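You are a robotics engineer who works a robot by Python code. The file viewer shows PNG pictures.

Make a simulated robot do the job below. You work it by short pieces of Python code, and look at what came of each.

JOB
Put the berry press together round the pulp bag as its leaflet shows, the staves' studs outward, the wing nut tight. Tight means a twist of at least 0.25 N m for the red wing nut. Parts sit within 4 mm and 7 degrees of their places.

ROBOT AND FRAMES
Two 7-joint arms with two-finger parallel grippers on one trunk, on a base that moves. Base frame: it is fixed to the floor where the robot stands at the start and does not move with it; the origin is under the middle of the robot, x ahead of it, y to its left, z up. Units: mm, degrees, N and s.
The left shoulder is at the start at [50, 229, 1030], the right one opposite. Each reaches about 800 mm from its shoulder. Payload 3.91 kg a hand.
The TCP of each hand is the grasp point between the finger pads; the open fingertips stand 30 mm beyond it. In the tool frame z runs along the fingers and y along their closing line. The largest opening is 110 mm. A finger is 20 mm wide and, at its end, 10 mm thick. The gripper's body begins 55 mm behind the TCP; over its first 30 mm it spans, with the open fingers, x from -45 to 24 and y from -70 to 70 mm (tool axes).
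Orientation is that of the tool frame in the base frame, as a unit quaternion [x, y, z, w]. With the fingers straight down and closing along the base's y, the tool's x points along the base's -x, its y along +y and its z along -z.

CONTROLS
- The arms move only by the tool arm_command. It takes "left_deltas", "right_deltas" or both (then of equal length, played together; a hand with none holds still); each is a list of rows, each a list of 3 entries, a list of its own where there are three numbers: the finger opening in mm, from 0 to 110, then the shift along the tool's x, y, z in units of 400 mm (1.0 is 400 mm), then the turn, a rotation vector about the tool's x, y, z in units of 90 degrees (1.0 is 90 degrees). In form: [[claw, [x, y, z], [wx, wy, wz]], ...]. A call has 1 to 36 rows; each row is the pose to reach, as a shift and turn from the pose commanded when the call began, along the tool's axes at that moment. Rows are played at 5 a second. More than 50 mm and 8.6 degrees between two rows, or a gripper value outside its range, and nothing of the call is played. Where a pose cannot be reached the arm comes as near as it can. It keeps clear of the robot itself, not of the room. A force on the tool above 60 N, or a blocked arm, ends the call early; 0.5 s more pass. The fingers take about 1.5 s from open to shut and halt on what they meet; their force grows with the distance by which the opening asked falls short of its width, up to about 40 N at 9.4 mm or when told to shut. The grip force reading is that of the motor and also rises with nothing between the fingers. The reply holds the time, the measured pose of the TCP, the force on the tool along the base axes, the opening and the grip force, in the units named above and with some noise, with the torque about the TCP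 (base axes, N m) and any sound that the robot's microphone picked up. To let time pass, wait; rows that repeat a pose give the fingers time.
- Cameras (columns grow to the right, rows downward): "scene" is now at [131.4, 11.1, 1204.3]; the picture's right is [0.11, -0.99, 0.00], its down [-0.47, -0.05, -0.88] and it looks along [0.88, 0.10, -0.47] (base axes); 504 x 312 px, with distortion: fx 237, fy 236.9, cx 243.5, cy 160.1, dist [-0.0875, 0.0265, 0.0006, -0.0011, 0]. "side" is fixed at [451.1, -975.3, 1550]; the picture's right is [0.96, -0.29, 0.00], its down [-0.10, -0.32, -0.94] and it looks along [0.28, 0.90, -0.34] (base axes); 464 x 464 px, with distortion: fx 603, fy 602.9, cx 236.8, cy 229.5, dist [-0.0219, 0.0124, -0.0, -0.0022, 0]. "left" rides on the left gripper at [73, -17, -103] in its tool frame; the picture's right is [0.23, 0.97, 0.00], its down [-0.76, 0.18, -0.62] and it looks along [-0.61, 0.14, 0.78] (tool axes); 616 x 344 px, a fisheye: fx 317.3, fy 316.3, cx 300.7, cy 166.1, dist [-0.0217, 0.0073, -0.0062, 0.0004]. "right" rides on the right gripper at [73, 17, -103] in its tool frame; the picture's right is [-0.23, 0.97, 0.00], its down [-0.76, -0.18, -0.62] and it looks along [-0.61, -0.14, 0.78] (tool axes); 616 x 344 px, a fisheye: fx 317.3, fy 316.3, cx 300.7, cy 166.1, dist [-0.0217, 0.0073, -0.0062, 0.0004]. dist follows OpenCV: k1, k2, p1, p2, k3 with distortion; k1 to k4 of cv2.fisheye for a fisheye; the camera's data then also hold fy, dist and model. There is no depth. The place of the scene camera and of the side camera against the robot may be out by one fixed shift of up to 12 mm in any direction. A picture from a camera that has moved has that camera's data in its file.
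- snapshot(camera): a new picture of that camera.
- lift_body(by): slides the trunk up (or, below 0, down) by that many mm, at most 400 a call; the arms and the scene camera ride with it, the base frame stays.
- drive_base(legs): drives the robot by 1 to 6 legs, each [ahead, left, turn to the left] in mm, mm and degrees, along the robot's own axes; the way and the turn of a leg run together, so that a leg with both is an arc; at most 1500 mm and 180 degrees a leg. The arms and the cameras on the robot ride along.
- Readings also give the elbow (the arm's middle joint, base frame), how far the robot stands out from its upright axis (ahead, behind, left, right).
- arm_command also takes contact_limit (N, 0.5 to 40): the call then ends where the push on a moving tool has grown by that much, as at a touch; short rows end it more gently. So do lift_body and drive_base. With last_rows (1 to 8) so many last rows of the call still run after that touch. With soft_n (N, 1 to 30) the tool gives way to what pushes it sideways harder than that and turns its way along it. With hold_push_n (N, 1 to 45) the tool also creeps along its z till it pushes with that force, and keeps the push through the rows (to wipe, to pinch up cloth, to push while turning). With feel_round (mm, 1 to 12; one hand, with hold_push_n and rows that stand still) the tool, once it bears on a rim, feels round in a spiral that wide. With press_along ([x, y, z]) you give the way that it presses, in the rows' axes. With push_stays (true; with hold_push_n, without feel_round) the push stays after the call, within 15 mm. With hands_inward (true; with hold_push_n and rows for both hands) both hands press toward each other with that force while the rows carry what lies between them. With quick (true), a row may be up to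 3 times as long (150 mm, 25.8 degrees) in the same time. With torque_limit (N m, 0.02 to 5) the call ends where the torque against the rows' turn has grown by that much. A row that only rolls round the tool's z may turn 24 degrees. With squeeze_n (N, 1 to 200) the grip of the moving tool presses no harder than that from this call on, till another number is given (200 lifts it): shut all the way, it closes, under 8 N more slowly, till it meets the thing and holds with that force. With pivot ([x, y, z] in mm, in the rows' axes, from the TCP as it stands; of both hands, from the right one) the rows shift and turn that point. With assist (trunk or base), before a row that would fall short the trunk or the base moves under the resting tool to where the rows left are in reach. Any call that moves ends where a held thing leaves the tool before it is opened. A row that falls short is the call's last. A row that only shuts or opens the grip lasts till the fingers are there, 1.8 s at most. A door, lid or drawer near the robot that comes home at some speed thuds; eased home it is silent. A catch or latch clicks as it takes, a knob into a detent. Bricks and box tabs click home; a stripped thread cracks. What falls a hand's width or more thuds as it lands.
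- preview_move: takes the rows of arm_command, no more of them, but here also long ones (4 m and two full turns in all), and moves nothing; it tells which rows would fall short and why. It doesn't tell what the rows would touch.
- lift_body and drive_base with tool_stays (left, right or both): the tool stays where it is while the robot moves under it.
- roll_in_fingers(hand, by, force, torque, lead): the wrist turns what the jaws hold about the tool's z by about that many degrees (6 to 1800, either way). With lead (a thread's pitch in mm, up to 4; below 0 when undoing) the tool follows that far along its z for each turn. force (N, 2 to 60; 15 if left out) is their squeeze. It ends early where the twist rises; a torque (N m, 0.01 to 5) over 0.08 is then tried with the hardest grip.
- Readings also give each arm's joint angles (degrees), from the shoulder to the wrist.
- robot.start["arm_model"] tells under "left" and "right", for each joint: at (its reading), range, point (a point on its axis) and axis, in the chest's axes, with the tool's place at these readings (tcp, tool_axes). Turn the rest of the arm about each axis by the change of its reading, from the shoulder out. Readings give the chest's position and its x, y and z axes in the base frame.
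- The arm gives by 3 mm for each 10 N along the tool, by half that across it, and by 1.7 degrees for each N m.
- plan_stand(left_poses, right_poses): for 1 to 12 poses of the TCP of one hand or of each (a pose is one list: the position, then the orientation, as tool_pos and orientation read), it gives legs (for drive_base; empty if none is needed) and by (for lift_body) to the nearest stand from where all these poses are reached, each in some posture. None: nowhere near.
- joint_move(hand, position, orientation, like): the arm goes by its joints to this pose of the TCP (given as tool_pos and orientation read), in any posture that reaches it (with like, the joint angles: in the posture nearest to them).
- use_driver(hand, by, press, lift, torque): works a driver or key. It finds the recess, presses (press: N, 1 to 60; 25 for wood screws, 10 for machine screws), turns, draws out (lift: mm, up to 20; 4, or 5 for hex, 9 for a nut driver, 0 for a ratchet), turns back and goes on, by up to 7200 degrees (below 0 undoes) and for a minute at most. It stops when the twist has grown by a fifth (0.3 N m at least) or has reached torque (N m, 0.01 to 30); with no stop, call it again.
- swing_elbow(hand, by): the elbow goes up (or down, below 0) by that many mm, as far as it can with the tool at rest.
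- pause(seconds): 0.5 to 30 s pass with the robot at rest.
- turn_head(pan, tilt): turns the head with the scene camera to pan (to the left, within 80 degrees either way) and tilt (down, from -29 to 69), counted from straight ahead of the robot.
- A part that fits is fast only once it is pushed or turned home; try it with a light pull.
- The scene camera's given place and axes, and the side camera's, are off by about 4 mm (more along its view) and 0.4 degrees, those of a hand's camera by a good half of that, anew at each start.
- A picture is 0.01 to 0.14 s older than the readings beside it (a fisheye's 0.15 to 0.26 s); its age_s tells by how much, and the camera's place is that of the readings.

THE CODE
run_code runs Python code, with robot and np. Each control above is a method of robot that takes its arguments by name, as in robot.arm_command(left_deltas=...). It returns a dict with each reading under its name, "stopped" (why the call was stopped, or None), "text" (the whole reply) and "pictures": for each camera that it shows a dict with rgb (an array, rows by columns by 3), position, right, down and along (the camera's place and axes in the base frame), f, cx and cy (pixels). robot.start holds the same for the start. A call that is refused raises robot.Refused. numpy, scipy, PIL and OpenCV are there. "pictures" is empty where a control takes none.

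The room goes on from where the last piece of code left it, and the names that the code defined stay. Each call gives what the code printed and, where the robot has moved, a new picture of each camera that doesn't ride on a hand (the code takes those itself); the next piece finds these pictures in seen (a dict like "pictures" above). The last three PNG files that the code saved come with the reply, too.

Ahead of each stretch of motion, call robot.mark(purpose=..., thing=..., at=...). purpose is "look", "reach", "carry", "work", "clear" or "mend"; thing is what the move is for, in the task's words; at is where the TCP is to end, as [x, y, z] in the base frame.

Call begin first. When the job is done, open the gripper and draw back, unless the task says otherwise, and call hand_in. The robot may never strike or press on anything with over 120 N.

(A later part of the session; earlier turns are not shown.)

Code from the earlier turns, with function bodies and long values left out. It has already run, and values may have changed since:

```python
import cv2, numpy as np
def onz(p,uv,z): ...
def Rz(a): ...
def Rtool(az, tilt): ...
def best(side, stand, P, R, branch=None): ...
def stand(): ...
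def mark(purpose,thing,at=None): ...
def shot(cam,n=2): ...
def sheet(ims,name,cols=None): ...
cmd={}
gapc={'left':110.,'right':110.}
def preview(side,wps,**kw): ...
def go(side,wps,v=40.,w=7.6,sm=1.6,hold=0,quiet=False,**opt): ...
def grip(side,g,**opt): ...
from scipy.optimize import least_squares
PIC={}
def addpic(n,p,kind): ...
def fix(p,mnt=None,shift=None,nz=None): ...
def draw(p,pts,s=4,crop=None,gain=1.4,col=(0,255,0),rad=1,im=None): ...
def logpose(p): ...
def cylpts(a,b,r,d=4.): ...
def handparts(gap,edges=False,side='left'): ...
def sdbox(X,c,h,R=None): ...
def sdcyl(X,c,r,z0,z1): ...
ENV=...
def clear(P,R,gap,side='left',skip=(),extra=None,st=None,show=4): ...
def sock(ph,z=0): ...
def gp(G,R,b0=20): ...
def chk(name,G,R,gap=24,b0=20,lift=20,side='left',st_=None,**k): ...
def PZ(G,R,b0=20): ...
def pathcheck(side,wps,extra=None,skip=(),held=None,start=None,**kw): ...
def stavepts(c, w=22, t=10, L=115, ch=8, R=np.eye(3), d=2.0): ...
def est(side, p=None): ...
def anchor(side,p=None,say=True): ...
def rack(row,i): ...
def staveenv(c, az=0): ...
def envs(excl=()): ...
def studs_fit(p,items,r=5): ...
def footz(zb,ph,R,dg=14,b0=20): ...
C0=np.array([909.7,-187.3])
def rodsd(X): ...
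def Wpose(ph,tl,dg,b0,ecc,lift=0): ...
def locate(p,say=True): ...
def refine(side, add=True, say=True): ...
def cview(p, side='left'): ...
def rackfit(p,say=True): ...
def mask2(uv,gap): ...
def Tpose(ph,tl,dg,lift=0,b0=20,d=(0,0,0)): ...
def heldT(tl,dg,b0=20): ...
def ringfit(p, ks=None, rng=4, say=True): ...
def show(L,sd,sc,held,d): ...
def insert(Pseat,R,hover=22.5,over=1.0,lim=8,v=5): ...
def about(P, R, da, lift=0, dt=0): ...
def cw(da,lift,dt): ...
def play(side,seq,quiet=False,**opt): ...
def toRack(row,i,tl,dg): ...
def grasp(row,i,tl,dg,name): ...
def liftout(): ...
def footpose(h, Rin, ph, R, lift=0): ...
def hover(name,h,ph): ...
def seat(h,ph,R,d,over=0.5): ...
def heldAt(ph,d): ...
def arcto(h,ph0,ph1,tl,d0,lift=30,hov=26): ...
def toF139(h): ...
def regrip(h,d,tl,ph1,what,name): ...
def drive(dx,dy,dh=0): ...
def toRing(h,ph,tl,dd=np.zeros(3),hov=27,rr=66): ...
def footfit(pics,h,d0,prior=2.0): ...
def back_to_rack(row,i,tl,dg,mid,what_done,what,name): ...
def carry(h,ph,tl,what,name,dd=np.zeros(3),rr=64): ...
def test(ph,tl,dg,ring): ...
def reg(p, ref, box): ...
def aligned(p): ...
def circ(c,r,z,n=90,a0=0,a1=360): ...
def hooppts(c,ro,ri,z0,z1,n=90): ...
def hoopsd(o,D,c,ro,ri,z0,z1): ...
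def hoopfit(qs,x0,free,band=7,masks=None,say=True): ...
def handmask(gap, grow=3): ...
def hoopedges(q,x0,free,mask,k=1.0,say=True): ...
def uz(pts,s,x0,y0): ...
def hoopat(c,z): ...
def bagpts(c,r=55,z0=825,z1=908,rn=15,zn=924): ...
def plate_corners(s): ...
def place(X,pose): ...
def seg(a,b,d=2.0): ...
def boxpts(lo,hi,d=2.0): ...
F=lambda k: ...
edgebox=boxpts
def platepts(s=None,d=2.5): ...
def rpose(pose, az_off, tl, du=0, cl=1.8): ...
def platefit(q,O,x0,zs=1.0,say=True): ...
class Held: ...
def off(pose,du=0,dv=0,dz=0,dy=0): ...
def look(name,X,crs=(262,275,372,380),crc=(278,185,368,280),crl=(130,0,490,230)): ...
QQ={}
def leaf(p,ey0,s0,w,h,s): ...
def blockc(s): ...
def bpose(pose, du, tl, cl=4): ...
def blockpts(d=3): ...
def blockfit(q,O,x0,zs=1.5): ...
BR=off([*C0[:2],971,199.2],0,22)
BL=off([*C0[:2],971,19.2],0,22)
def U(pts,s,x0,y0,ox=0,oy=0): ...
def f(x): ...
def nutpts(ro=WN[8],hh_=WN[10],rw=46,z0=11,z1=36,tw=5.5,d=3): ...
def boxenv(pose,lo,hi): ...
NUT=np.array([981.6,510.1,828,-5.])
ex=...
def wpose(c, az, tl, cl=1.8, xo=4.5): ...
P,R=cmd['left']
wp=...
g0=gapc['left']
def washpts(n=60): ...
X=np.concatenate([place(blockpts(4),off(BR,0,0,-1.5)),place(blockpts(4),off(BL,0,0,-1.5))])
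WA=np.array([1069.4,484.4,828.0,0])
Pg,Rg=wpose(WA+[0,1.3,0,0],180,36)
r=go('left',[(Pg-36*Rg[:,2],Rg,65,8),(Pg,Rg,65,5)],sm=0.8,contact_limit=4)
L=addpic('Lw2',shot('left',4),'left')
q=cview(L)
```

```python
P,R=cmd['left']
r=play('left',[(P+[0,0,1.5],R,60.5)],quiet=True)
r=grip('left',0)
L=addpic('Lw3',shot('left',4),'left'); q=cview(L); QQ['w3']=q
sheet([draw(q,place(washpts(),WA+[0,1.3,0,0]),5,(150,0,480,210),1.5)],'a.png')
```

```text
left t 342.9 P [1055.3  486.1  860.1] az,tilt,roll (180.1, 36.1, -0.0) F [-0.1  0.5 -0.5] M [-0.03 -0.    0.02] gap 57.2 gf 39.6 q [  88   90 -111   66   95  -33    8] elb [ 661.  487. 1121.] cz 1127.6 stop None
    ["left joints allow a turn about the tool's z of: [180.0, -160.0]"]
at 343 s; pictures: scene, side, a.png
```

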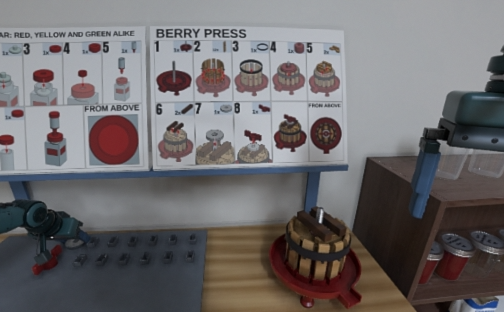

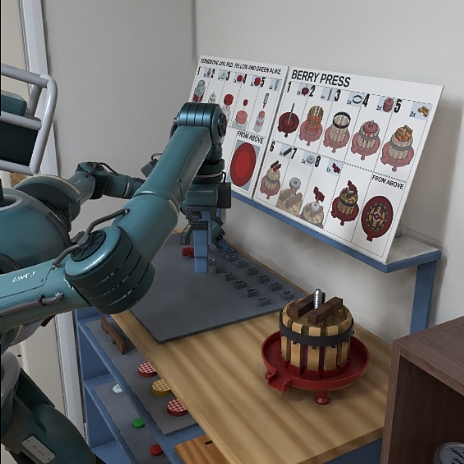

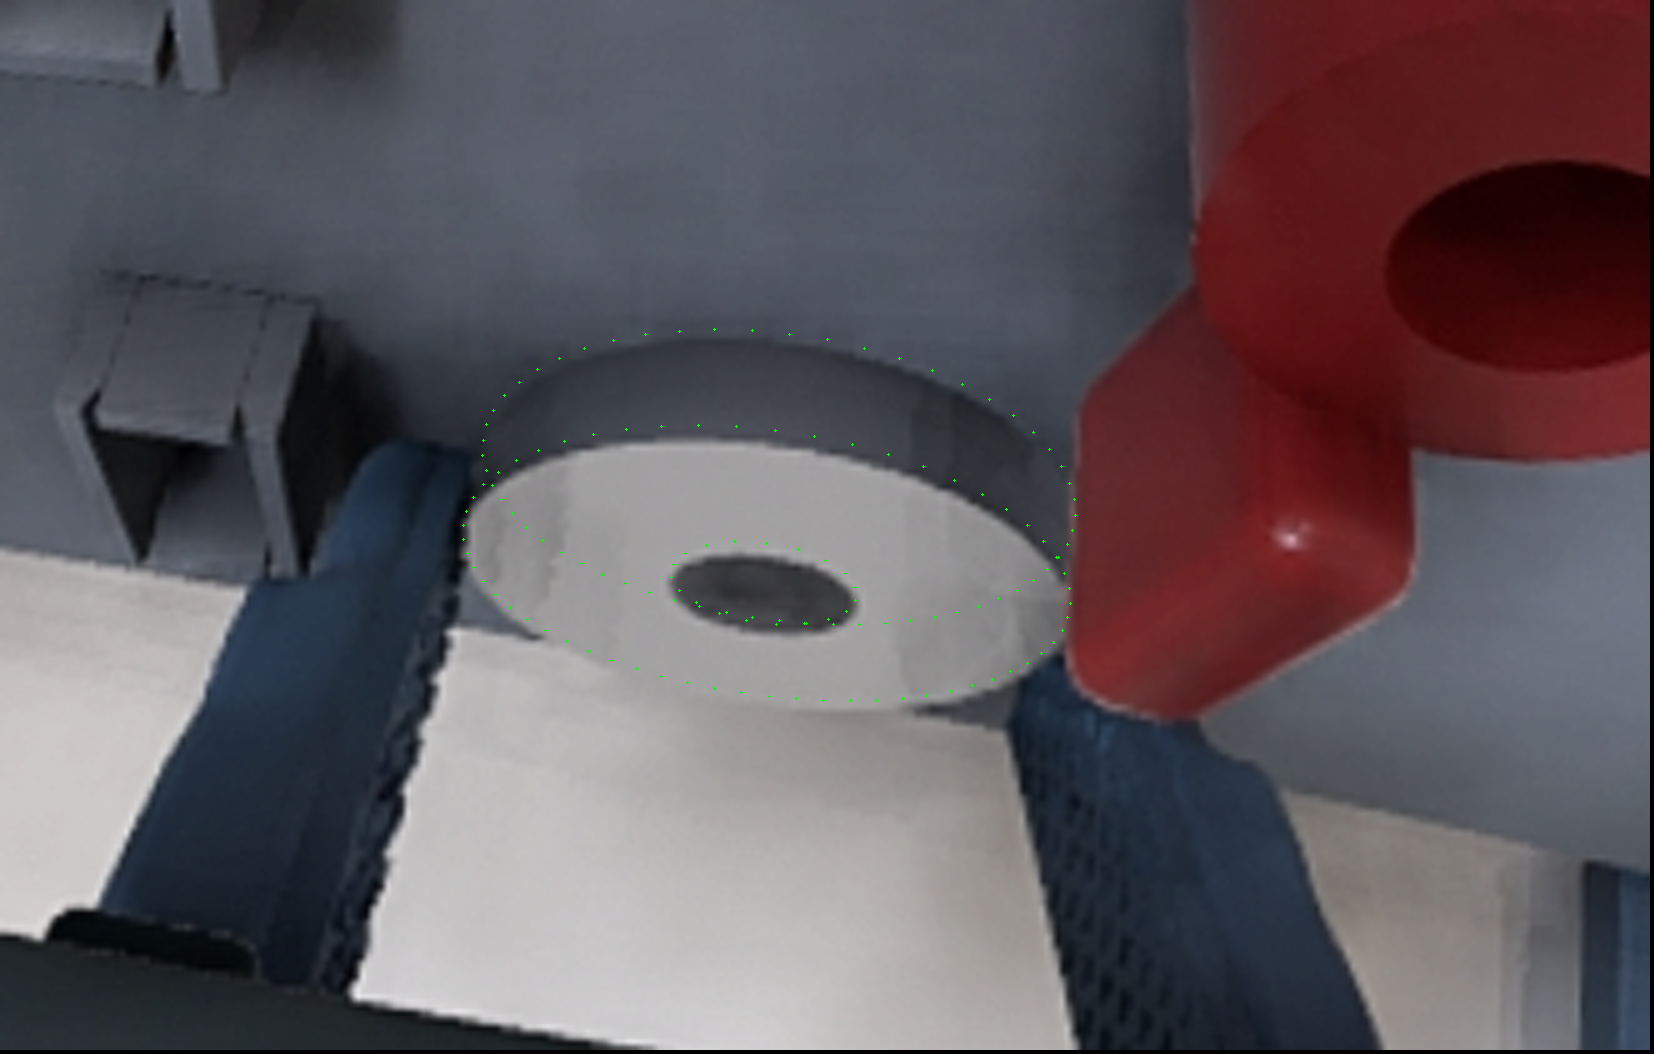

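```python
def washfit(q,o,x0,ro=29.5,rh=9.0,t=9.7,zs=1.0):
    def f(x):
        res=[]
        for k,uv in o.items():
            r_,z={'wt':(ro,t),'wb':(ro,0),'wh':(rh,t)}[k]; res.append((np.linalg.norm(onz(q,uv,x[2]+z)[:,:2]-x[:2],axis=1)-r_)/0.4)
        return np.concatenate(res+[[(x[2]-x0[2])/zs]])
    r=least_squares(f,x0[:3],loss='soft_l1'); print('washer',r.x.round(1),np.abs(r.fun).mean().round(2)); return np.r_[r.x,0]
ow=dict(wt=U([(465,535),(520,472),(690,438),(900,468),(1020,530),(1071,603),(1000,683),(850,709),(650,680),(510,610)],5,150,0),wh=U([(670,583),(750,555),(858,605),(785,634)],5,150,0),wb=U([(600,355),(730,337),(900,372)],5,150,0))
x=washfit(QQ['w3'],ow,WA+[0,0,1.5,0],zs=2)
H=Held(x,washpts(36)); print(H.Pp)
WT=np.array([*C0[:2],990,0.])
ex2={k:v for k,v in ex.items()}
wp=[H.wp(x+[-2,0,10,0],8),H.wp(x+[-14,-2,38,0],18),H.wp(x+[-50,-40,75,0],35),H.wp([960,250,985,0]),H.wp([925,-40,1034,-4]),H.wp(WT+[1,35,43,-5],25),H.wp(WT+[0,0,33,-5],10)]
seq=pathcheck('left',wp,extra=ex2,held=H.h,w=8.3,skip=(('table','held'),('table','fing'),('sf5','fing'))); pv=preview('left',wp,w=8.3)
print(min(clear(P_,R_,57,show=1,skip=('table','rod','blk1','blk2','hoop','bag'))[0] for P_,R_,g_ in seq))
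```

```text
washer [1071.2  486.3  828. ] 0.56
[-15.82  -0.57  33.48]
28 rows; clear [(8.8, ('held', 'nutw'), 3), (9.5, ('fing', 'rod'), 27), (11.6, ('fing', 'nutw'), 0), (12.4, ('held', 'rod'), 24), (16.6, ('held', 'sf5'), 1)] marg 24 34
28 rows: every row is in reach
(18.7, 'wrist', 'shelf')
at 343 s; pictures: scene, side
```

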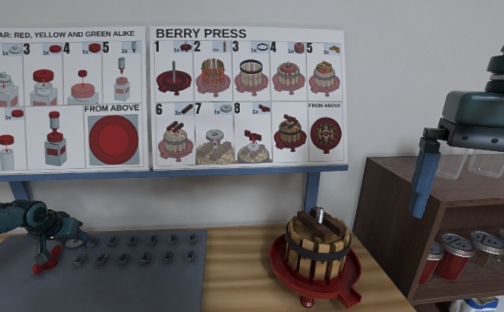

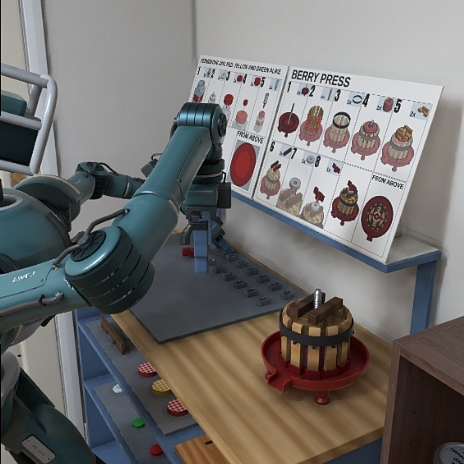

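```python
WT=np.array([*C0[:2],990,-70.8])
wp=[H.wp(x+[-2,0,10,0],8),H.wp(x+[-13,-2,39,0],18),H.wp(x+[-50,-40,78,-3],35),H.wp([955,250,985,-25]),H.wp([918,-40,1034,-60]),H.wp(WT+[1,35,43,0],25),H.wp(WT+[0,0,33,0],10)]
seq=pathcheck('left',wp,extra=ex2,held=H.h,w=8.3,skip=(('table','held'),('table','fing'),('sf5','fing'))); pv=preview('left',wp,w=8.3); assert 'every row' in pv['text']
m=min(clear(P_,R_,57,show=1,skip=('table','rod','blk1','blk2','hoop','bag'))[0] for P_,R_,g_ in seq); print(m); assert m[0]>12
mark('carry','washer',H.tcp(WT)[0])
r=go('left',wp,w=8.3,hold=1); refine('left')
P,R=cmd['left']; q=look('w4',H.h@R.T+P,crs=(262,255,372,360),crc=(278,170,368,265),crl=(130,0,490,230))
```

```text
28 rows; clear [(8.8, ('held', 'nutw'), 3), (9.5, ('fing', 'rod'), 27), (11.6, ('fing', 'nutw'), 0), (12.3, ('held', 'rod'), 24), (16.6, ('held', 'sf5'), 1)] marg 27 53
28 rows: every row is in reach
(18.2, 'wrist', 'shelf')
left t 349.0 P [ 905.2 -173.6 1054.7] az,tilt,roll (109.2, 36.0, -0.2) F [ 1.  -0.7 -1.6] M [-0.01 -0.02  0.  ] gap 57.2 gf 39.9 q [ 98  32 -88  82  90 -61  11] elb [ 800.  222. 1174.] cz 1130.3 stop None
    ["left joints allow a turn about the tool's z of: [180.0, -160.0]"]
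    err [ 1.2 -1.  -1.8] [-0.1   0.14 -0.03] rows 29
   refine [ 0.1 -0.1 -0.2] [0.01 0.01 0.  ] resid [ 0.4 -1.  -1.3]
at 349 s; pictures: scene, side, a.png, b.png
```

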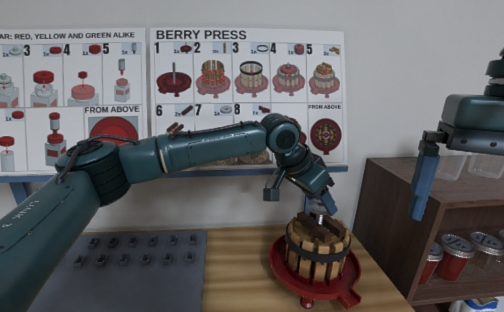

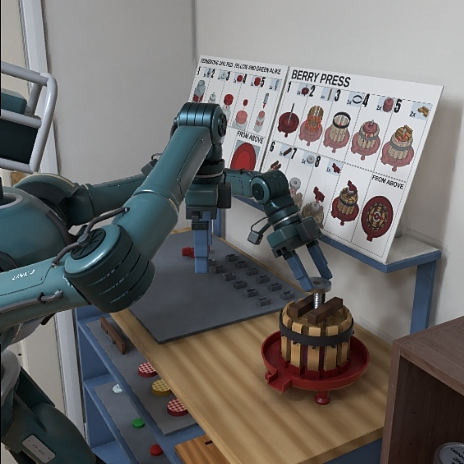

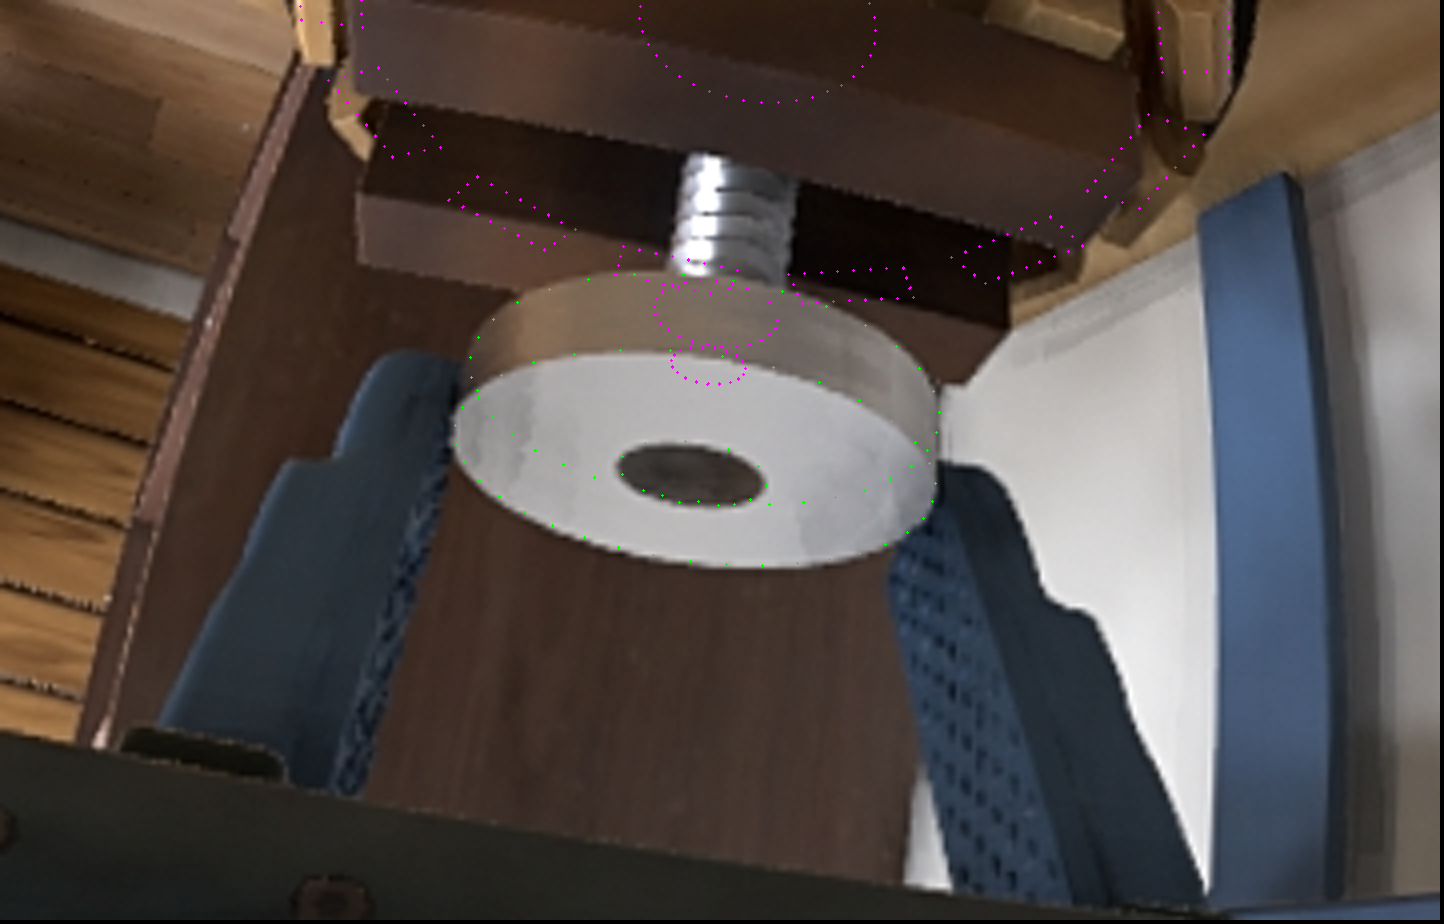

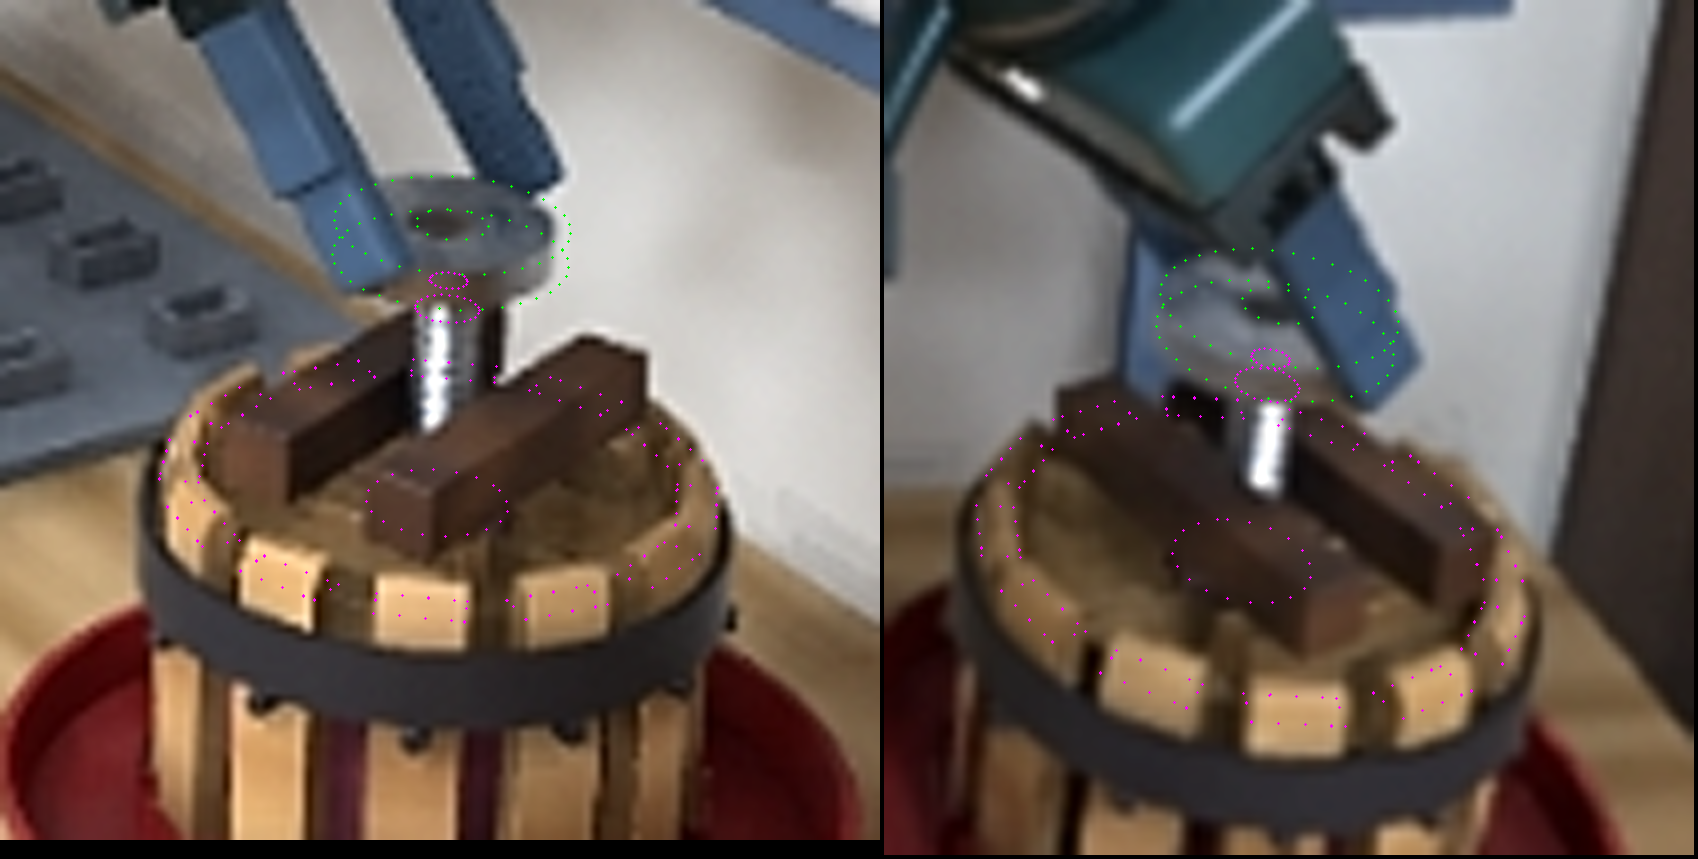

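```python
WC=WT+[1.7,-1.3,0,0]
r=go('left',[H.wp(WC+[0,0,29,0],3),H.wp(WC+[0,0,-2.5,0],4)],sm=0.8,contact_limit=5)
P,R=cmd['left']; q=look('w5',H.h@R.T+P,crs=(262,255,372,360),crc=(278,170,368,265),crl=(130,0,490,230))
```

```text
left t 351.4 P [ 906.9 -173.8 1023.8] az,tilt,roll (109.2, 36.2, -0.1) F [ 1.7 -1.4 -0.1] M [ 0.02 -0.    0.01] gap 57.2 gf 39.8 q [ 95  33 -89  83  87 -58  11] elb [ 799.  224. 1152.] cz 1130.4 stop None
    ["left joints allow a turn about the tool's z of: [180.0, -160.0]"]
    err [1.2 0.  2.8] [-0.25 -0.02  0.01] rows 11
at 351 s; pictures: scene, side, a.png, b.png
```

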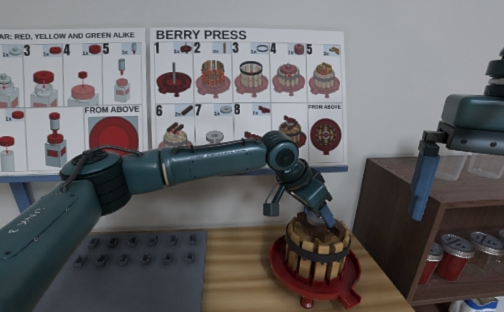

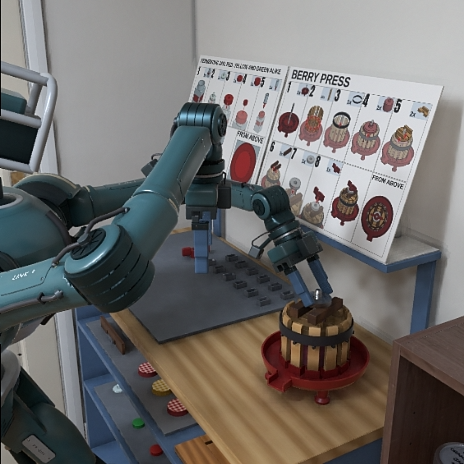

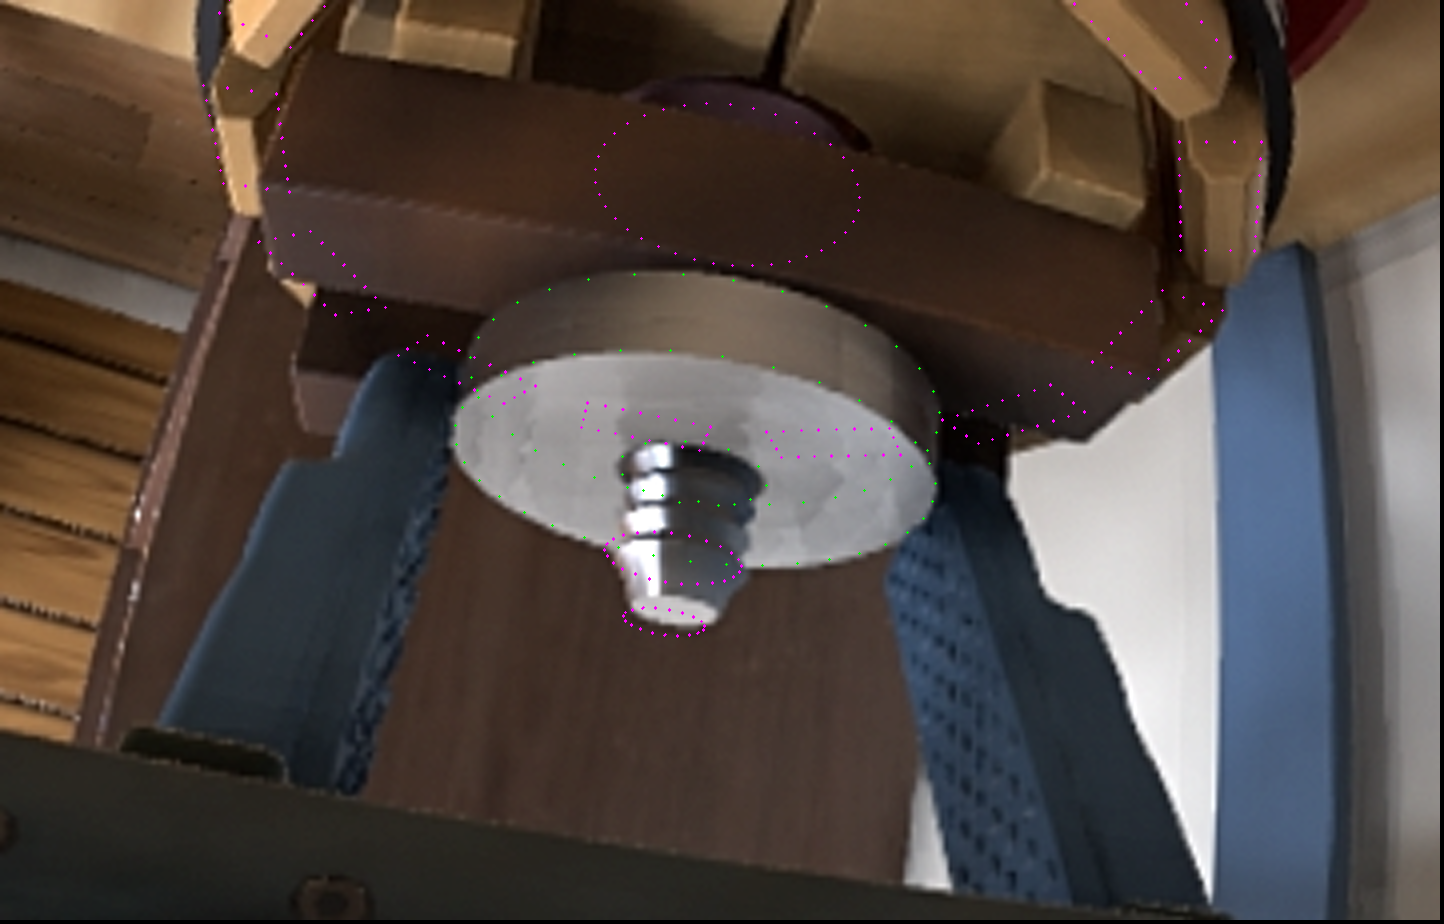

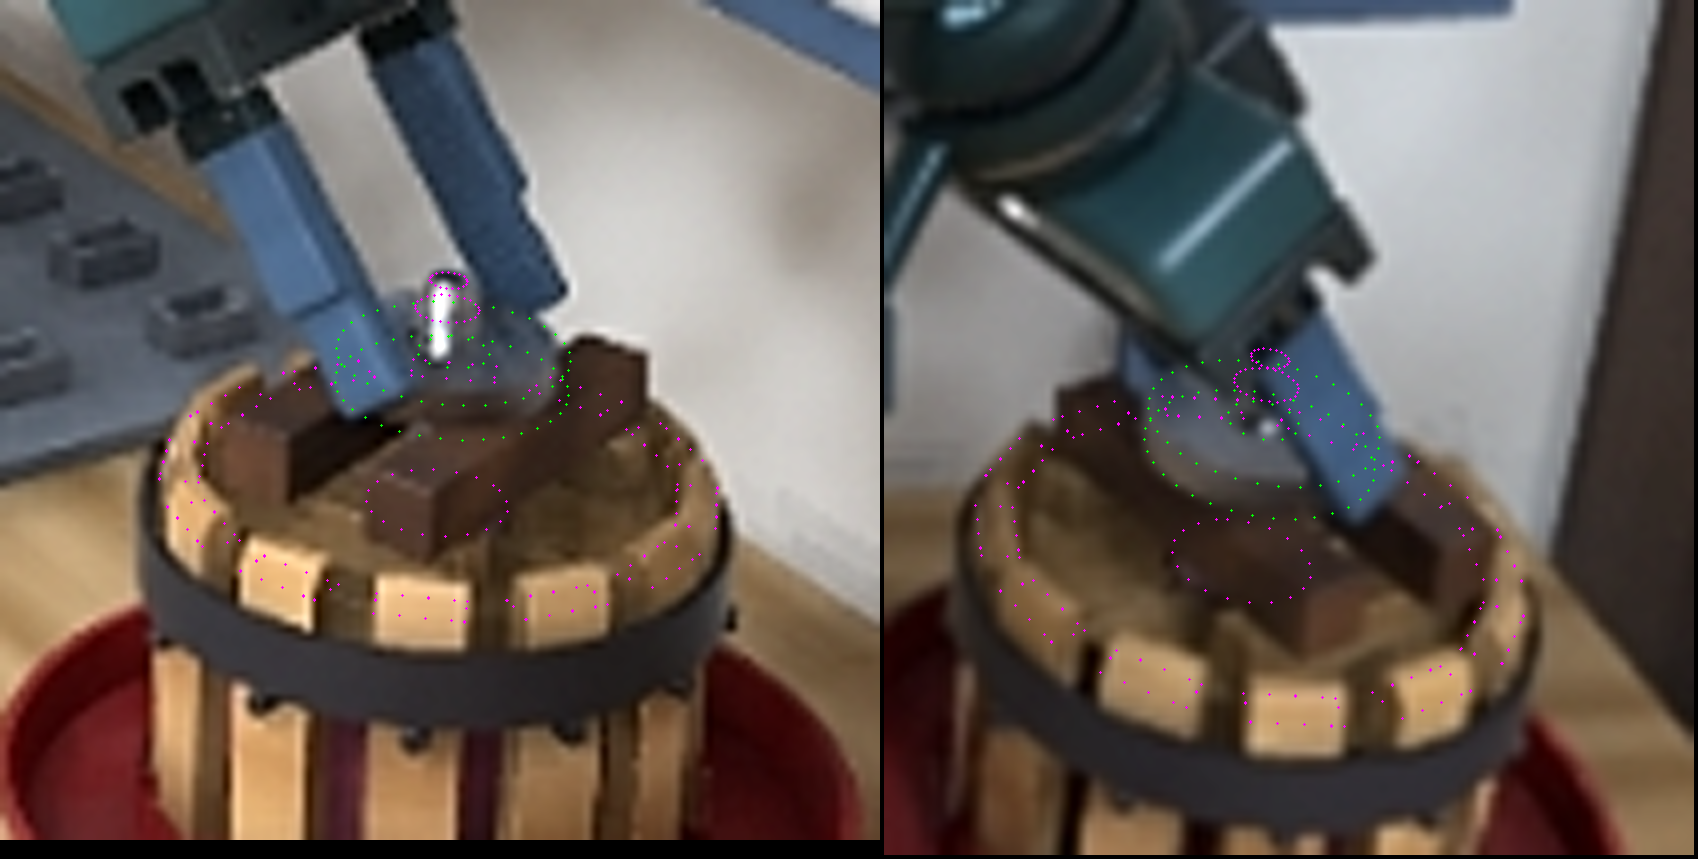

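```python
def npose(pose,tl,cl=3.0):
    R=Rtool(pose[3]+180,tl); G=np.r_[pose[:2],pose[2]+cl+10*np.sin(np.radians(tl))]; return G-(30*R[:,2]+1.5*R[:,0]*(tl>0)),R
P,R=cmd['left']; Pg,Rg=npose(NUT,16)
print(clear(Pg,Rg,48,extra=ex,show=4,skip=('table',)))
wp=[(P-18*R[:,2],R,68,12),(P-42*R[:,2]+[0,12,-4],R,68,25),([895,20,1040],Rtool(126,31),55),([925,320,975],Rtool(162,21),50),([945,490,935],Rg,50),(Pg-52*Rg[:,2],Rg,50,20)]
g0=gapc['left']; gapc['left']=67
seq=pathcheck('left',wp,extra=ex,w=8.3,skip=('bag',)); pv=preview('left',wp,w=8.3); gapc['left']=g0
assert 'every row' in pv['text']; m=min(clear(P_,R_,g_,show=1,skip=('table','rod','blk1','blk2','hoop','bag'))[0] for P_,R_,g_ in seq); print(m); assert m[0]>15
mark('clear','washer',wp[1][0]); r=grip('left',67,quiet=True)
mark('reach','red wing nut',Pg)
r=go('left',wp,w=8.3,hold=1); refine('left'); assert not r['stopped']
L=addpic('Ln1',shot('left',4),'left'); q=cview(L); QQ['n1']=q; addpic('scn1',shot('scene',4),'scene'); addpic('sdn1',shot('side',4),'side')
sheet([draw(q,place(nutpts(z0=10,z1=33,tw=5),NUT),7,(225,10,375,170),1.5)],'a.png')
X=place(washpts(40),WT+[0,0,-0.5,0])
sheet([draw(fix(PIC['sdn1']),X,8,(262,275,372,380),1.4),draw(fix(PIC['scn1']),X,9,(278,185,368,280),1.4)],'b.png')
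```

```text
[(6.0, 'fing', 'nuth'), (18.5, 'fing', 'nutw'), (27.7, 'wrist', 'shelf'), (32.2, 'fing', 'sn5')]
23 rows; clear [(6.0, ('fing', 'blk2'), 0), (13.2, ('fing', 'blk1'), 0), (25.0, ('fing', 'rod'), 0), (27.5, ('fing', 'nutw'), 22), (30.2, ('fing', 's19'), 0)] marg 27 45
23 rows: every row is in reach
(36.8, 'wrist', 'leaflet')
left t 357.0 P [960.5 511.9 913. ] az,tilt,roll (174.9, 16.4, 0.0) F [-0.1  1.2 -0.3] M [-0.03  0.01  0.04] gap 50.3 gf 0.1 q [  98  102 -101   75   90  -70   -1] elb [ 607.  516. 1119.] cz 1126.7 stop None
    ["left joints allow a turn about the tool's z of: [170.0, -170.0]"]
    err [ 0.  -0.1  0. ] [ 0.01 -0.36 -0.14] rows 24
   refine [ 0.  -0.   0.1] [ 0.   -0.02 -0.  ] resid [-0.1 -0.4  0.3]
at 357 s; pictures: scene, side, a.png, b.png
```

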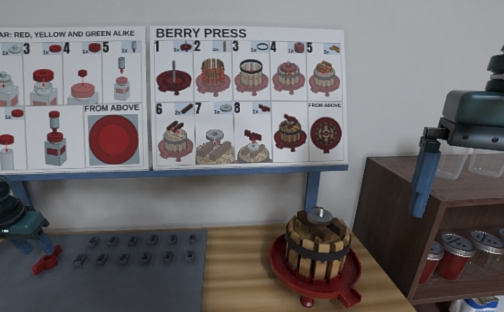

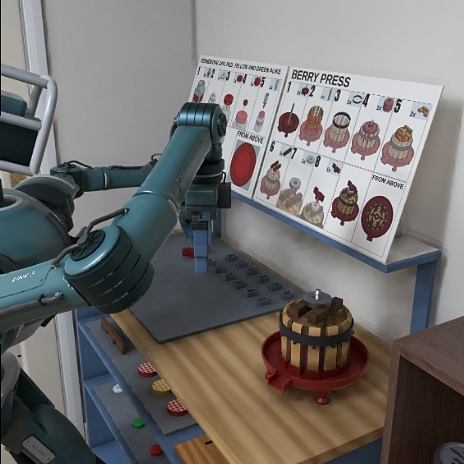

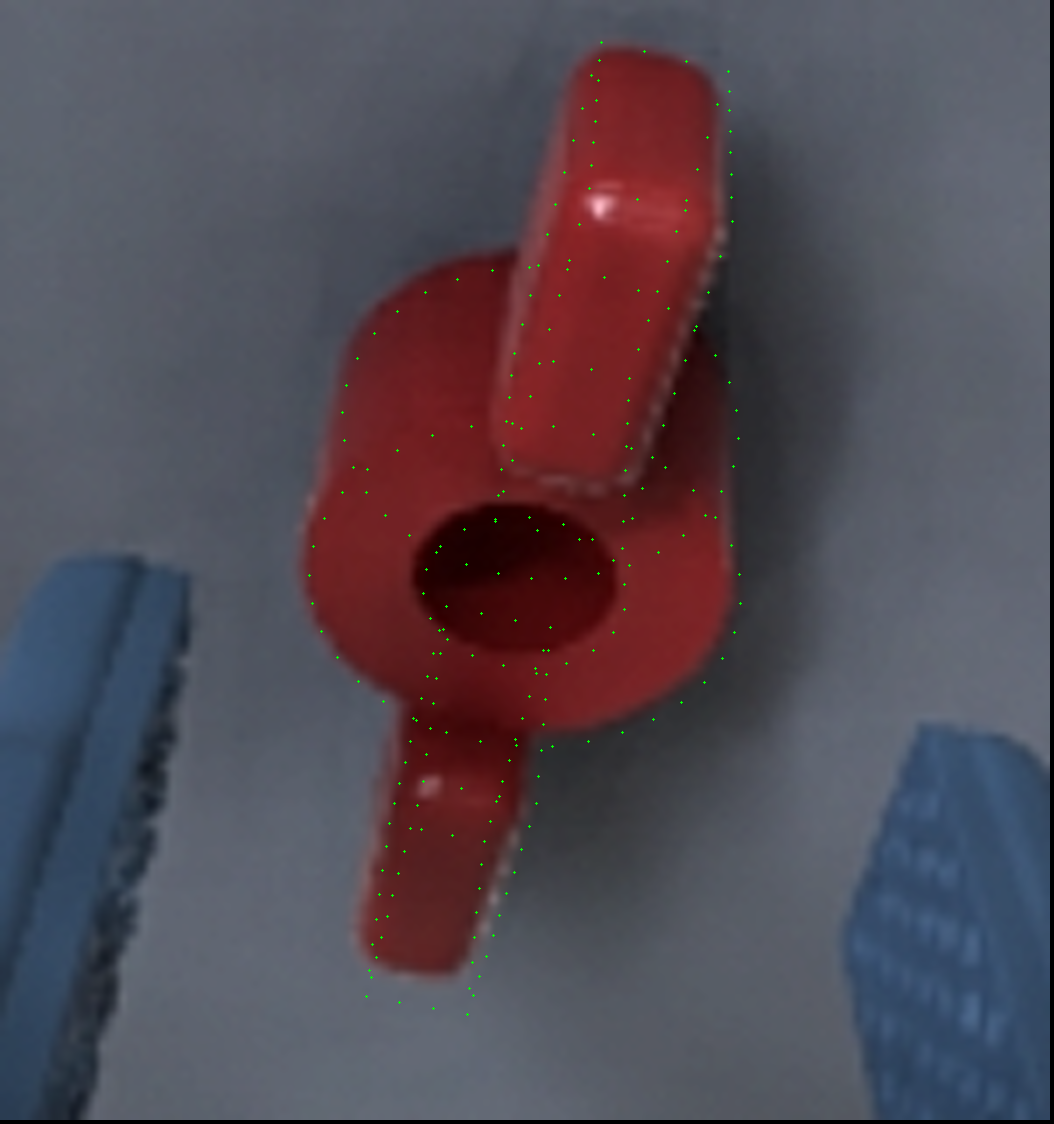

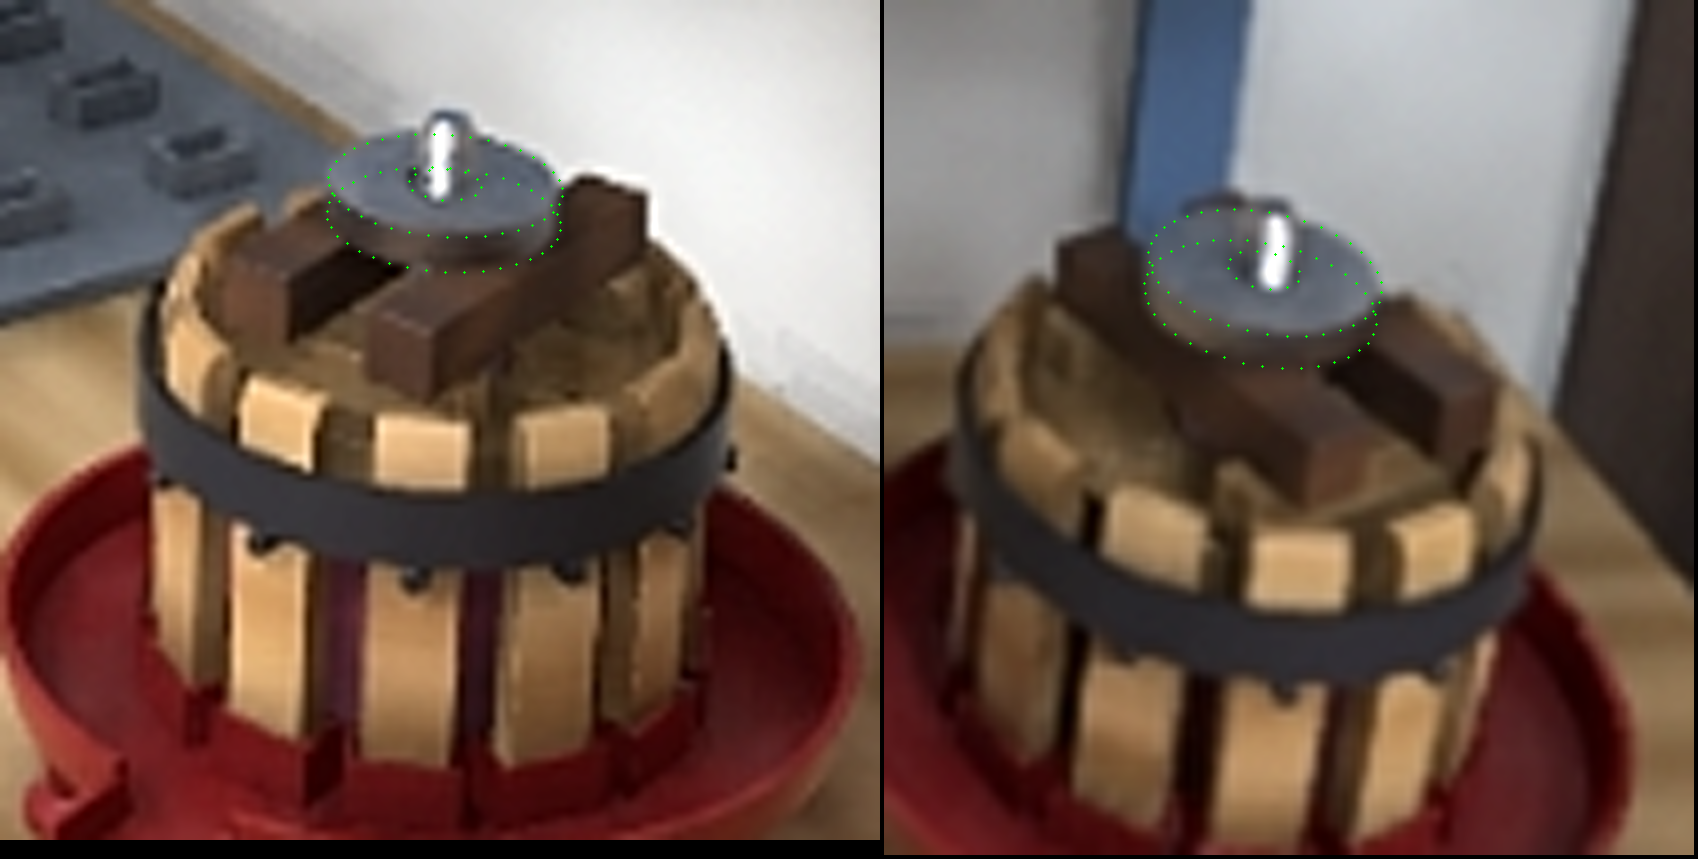

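```python
def nutfit(q,o,x0,ro=18.1,rh=8.6,t=23.6,zs=1.0,say=True):
    def f(x):
        res=[]
        for k,uv in o.items():
            r_,z={'nt':(ro,t),'nb':(ro,0),'nh':(rh,t)}[k]; res.append((np.linalg.norm(onz(q,uv,x[2]+z)[:,:2]-x[:2],axis=1)-r_)/0.3)
        return np.concatenate(res+[[(x[2]-x0[2])/zs]])
    r=least_squares(f,x0[:3],loss='soft_l1')
    if say: print('nut',r.x.round(1),np.abs(r.fun).mean().round(2))
    return np.r_[r.x,x0[3]]
o=dict(nt=U([(303,570),(335,650),(400,700),(570,731),(680,690),(733,580)],7,225,10),nh=U([(412,575),(510,502),(618,582),(520,653)],7,225,10),nb=U([(345,355),(420,272),(500,248)],7,225,10))
NUT=nutfit(QQ['n1'],o,NUT)
e=onz(QQ['n1'],U([(650,225),(412,955)],7,225,10),NUT[2]+33); print(e.round(1)); NUT[3]=np.degrees(np.arctan2(*(e[1]-e[0])[1::-1])); print(NUT)
Pg,Rg=npose(NUT,16)
r=go('left',[(Pg-22*Rg[:,2],Rg,48,20),(Pg,Rg,46,9)],hold=1); refine('left')
r=grip('left',0)
L=addpic('Ln2',shot('left',4),'left'); q=cview(L); QQ['n2']=q
sheet([draw(q,place(nutpts(z0=10,z1=33,tw=5),NUT),6,(215,40,385,225),1.5)],'a.png')
```

```text
nut [979.2 509.3 828.8] 0.63
[[ 937.1  513.6  861.8]
 [1018.9  505.   861.8]]
[979.23 509.26 828.79  -6.  ]
left t 358.8 P [973.4 509.1 861.2] az,tilt,roll (173.9, 16.2, 0.1) F [-0.3 -0.1  0.7] M [0. 0. 0.] gap 46.1 gf 0.1 q [  93   97 -109   70   96  -59   -4] elb [ 630.  507. 1118.] cz 1126.7 stop None
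    ["left joints allow a turn about the tool's z of: [160.0, -170.0]"]
    err [ 1.  -0.8 -2.6] [ 0.04 -0.25 -0.06] rows 7
   refine [ 0.1 -0.1 -0.1] [-0.01 -0.01 -0.01] resid [ 0.9 -1.  -1. ]
left t 359.6 P [973.5 509.2 861.2] az,tilt,roll (173.9, 16.2, 0.1) F [ 0.6  0.8 -0.8] M [0.   0.02 0.02] gap 35.7 gf 40.1 q [  93   97 -109   70   96  -59   -4] elb [ 630.  507. 1118.] cz 1126.7 stop None
    ["left joints allow a turn about the tool's z of: [160.0, -170.0]"]
at 360 s; pictures: scene, side, a.png
```

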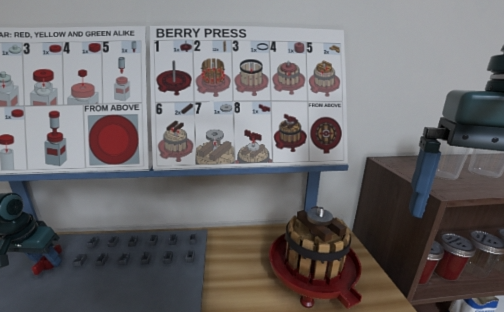

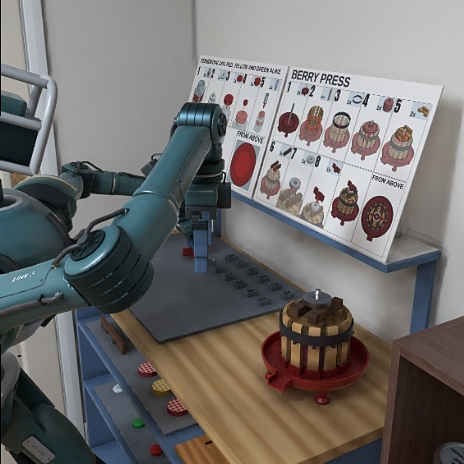

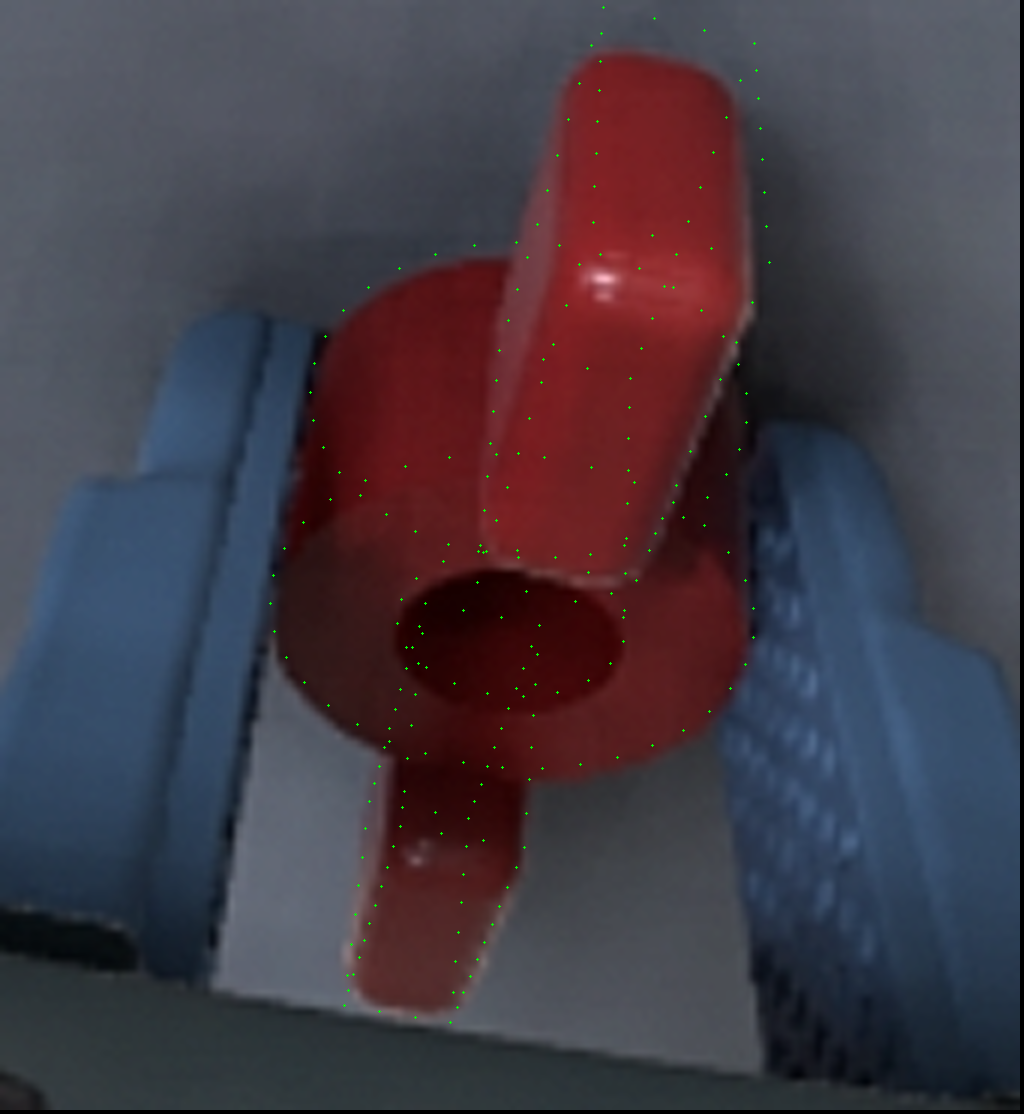

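```python
o=dict(nt=U([(273,620),(320,712),(385,755),(560,782),(690,735),(748,630)],6,215,40),nh=U([(394,635),(440,583),(624,648),(515,714)],6,215,40),nb=U([(340,325),(420,275),(500,258)],6,215,40))
for ro in (18.0,18.5): x=nutfit(QQ['n2'],o,NUT,ro=ro,rh=8.6*ro/18.1,t=23.6*ro/18.1,zs=5)
x=nutfit(QQ['n2'],o,NUT,zs=2)
H=Held(x,nutpts(z0=10,z1=33,tw=5,d=5)); print(H.Pp)
ENV['washer']=lambda X:np.maximum(np.hypot(X[:,0]-C0[0],X[:,1]-C0[1])-29.5,X[:,2]-999.5)
NH=np.array([*C0[:2],1023,35.])
wp=[H.wp(x+[-2,0,10,0],8),H.wp(x+[-25,-10,55,0],28),H.wp([925,270,975,8]),H.wp([908,-30,1034,28]),H.wp(NH+[0,35,10,0],25),H.wp(NH,10)]
exn={k:v for k,v in ex.items() if not k.startswith('nut')}
seq=pathcheck('left',wp,extra=exn,held=H.h,w=8.3,skip=(('table','held'),('table','fing'))); pv=preview('left',wp,w=8.3)
P0,R0=H.tcp(NH)
for y in (35,0,-40,-80,-105): P_,R_=H.tcp([*C0[:2],1008,y]); print(y,clear(P_,R_,44,show=2,skip=('rod',)),int(best('left',stand(),P_,R_,branch=-1)[0]))
```

```text
nut [979.4 509.2 830.4] 0.5
nut [982.4 509.4 827.3] 0.51
nut [980.  509.3 829.8] 0.52
[-7.49 -0.17 33.96]
28 rows; clear [(9.3, ('fing', 'rod'), 27), (9.3, ('held', 'rod'), 25), (23.5, ('held', 'washer'), 27), (25.9, ('fing', 'washer'), 27), (29.1, ('wrist', 'shelf'), 0)] marg 18 18
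28 rows: every row is in reach
35 [(10.9, 'fing', 'washer'), (19.4, 'fing', 'blk1')] 19
0 [(10.9, 'fing', 'washer'), (19.4, 'fing', 'blk1')] 29
-40 [(10.9, 'fing', 'washer'), (19.4, 'fing', 'blk2')] 37
-80 [(10.9, 'fing', 'washer'), (19.4, 'fing', 'blk2')] 39
-105 [(10.9, 'fing', 'washer'), (17.4, 'body', 'leaflet')] 36
at 360 s; pictures: scene, side
```

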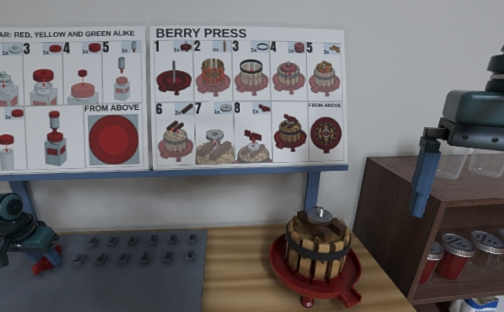

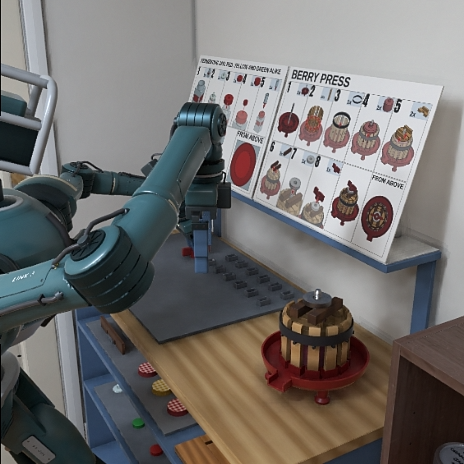

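```python
x=np.array([981,509.3,828.8,NUT[3]]); H=Held(x,nutpts(z0=10,z1=33,tw=5,d=5)); print(H.Pp)
wp=[H.wp(x+[-2,0,10,0],8),H.wp(x+[-25,-10,55,0],28),H.wp([925,270,975,8]),H.wp([908,-30,1034,28]),H.wp(NH+[0,35,10,0],25),H.wp(NH,10)]
mark('carry','red wing nut',H.tcp(NH-[0,0,14,0])[0])
r=go('left',wp,w=8.3,hold=1); refine('left')
P,R=cmd['left']; q=look('n3',H.h@R.T+P,crs=(272,250,362,345),crc=(278,165,368,250),crl=(130,0,490,230))
```

```text
[-8.48 -0.3  34.93]
left t 365.8 P [ 901.7 -192.3 1056.8] az,tilt,roll (215.1, 15.9, -0.3) F [ 0.3 -0.3 -2.8] M [-0.04 -0.03  0.02] gap 35.6 gf 40.3 q [ 102   -3  -91   36   82 -102  101] elb [ 733.   47. 1191.] cz 1128.4 stop None
    ["left joints allow a turn about the tool's z of: [270.0, -70.0]"]
    err [-1.2  0.1 -1.1] [-0.3  -0.02  0.08] rows 29
   refine [-0.1  0.   0. ] [-0.01 -0.   -0.  ] resid [-0.7 -0.  -0.1]
at 366 s; pictures: scene, side, a.png, b.png
```

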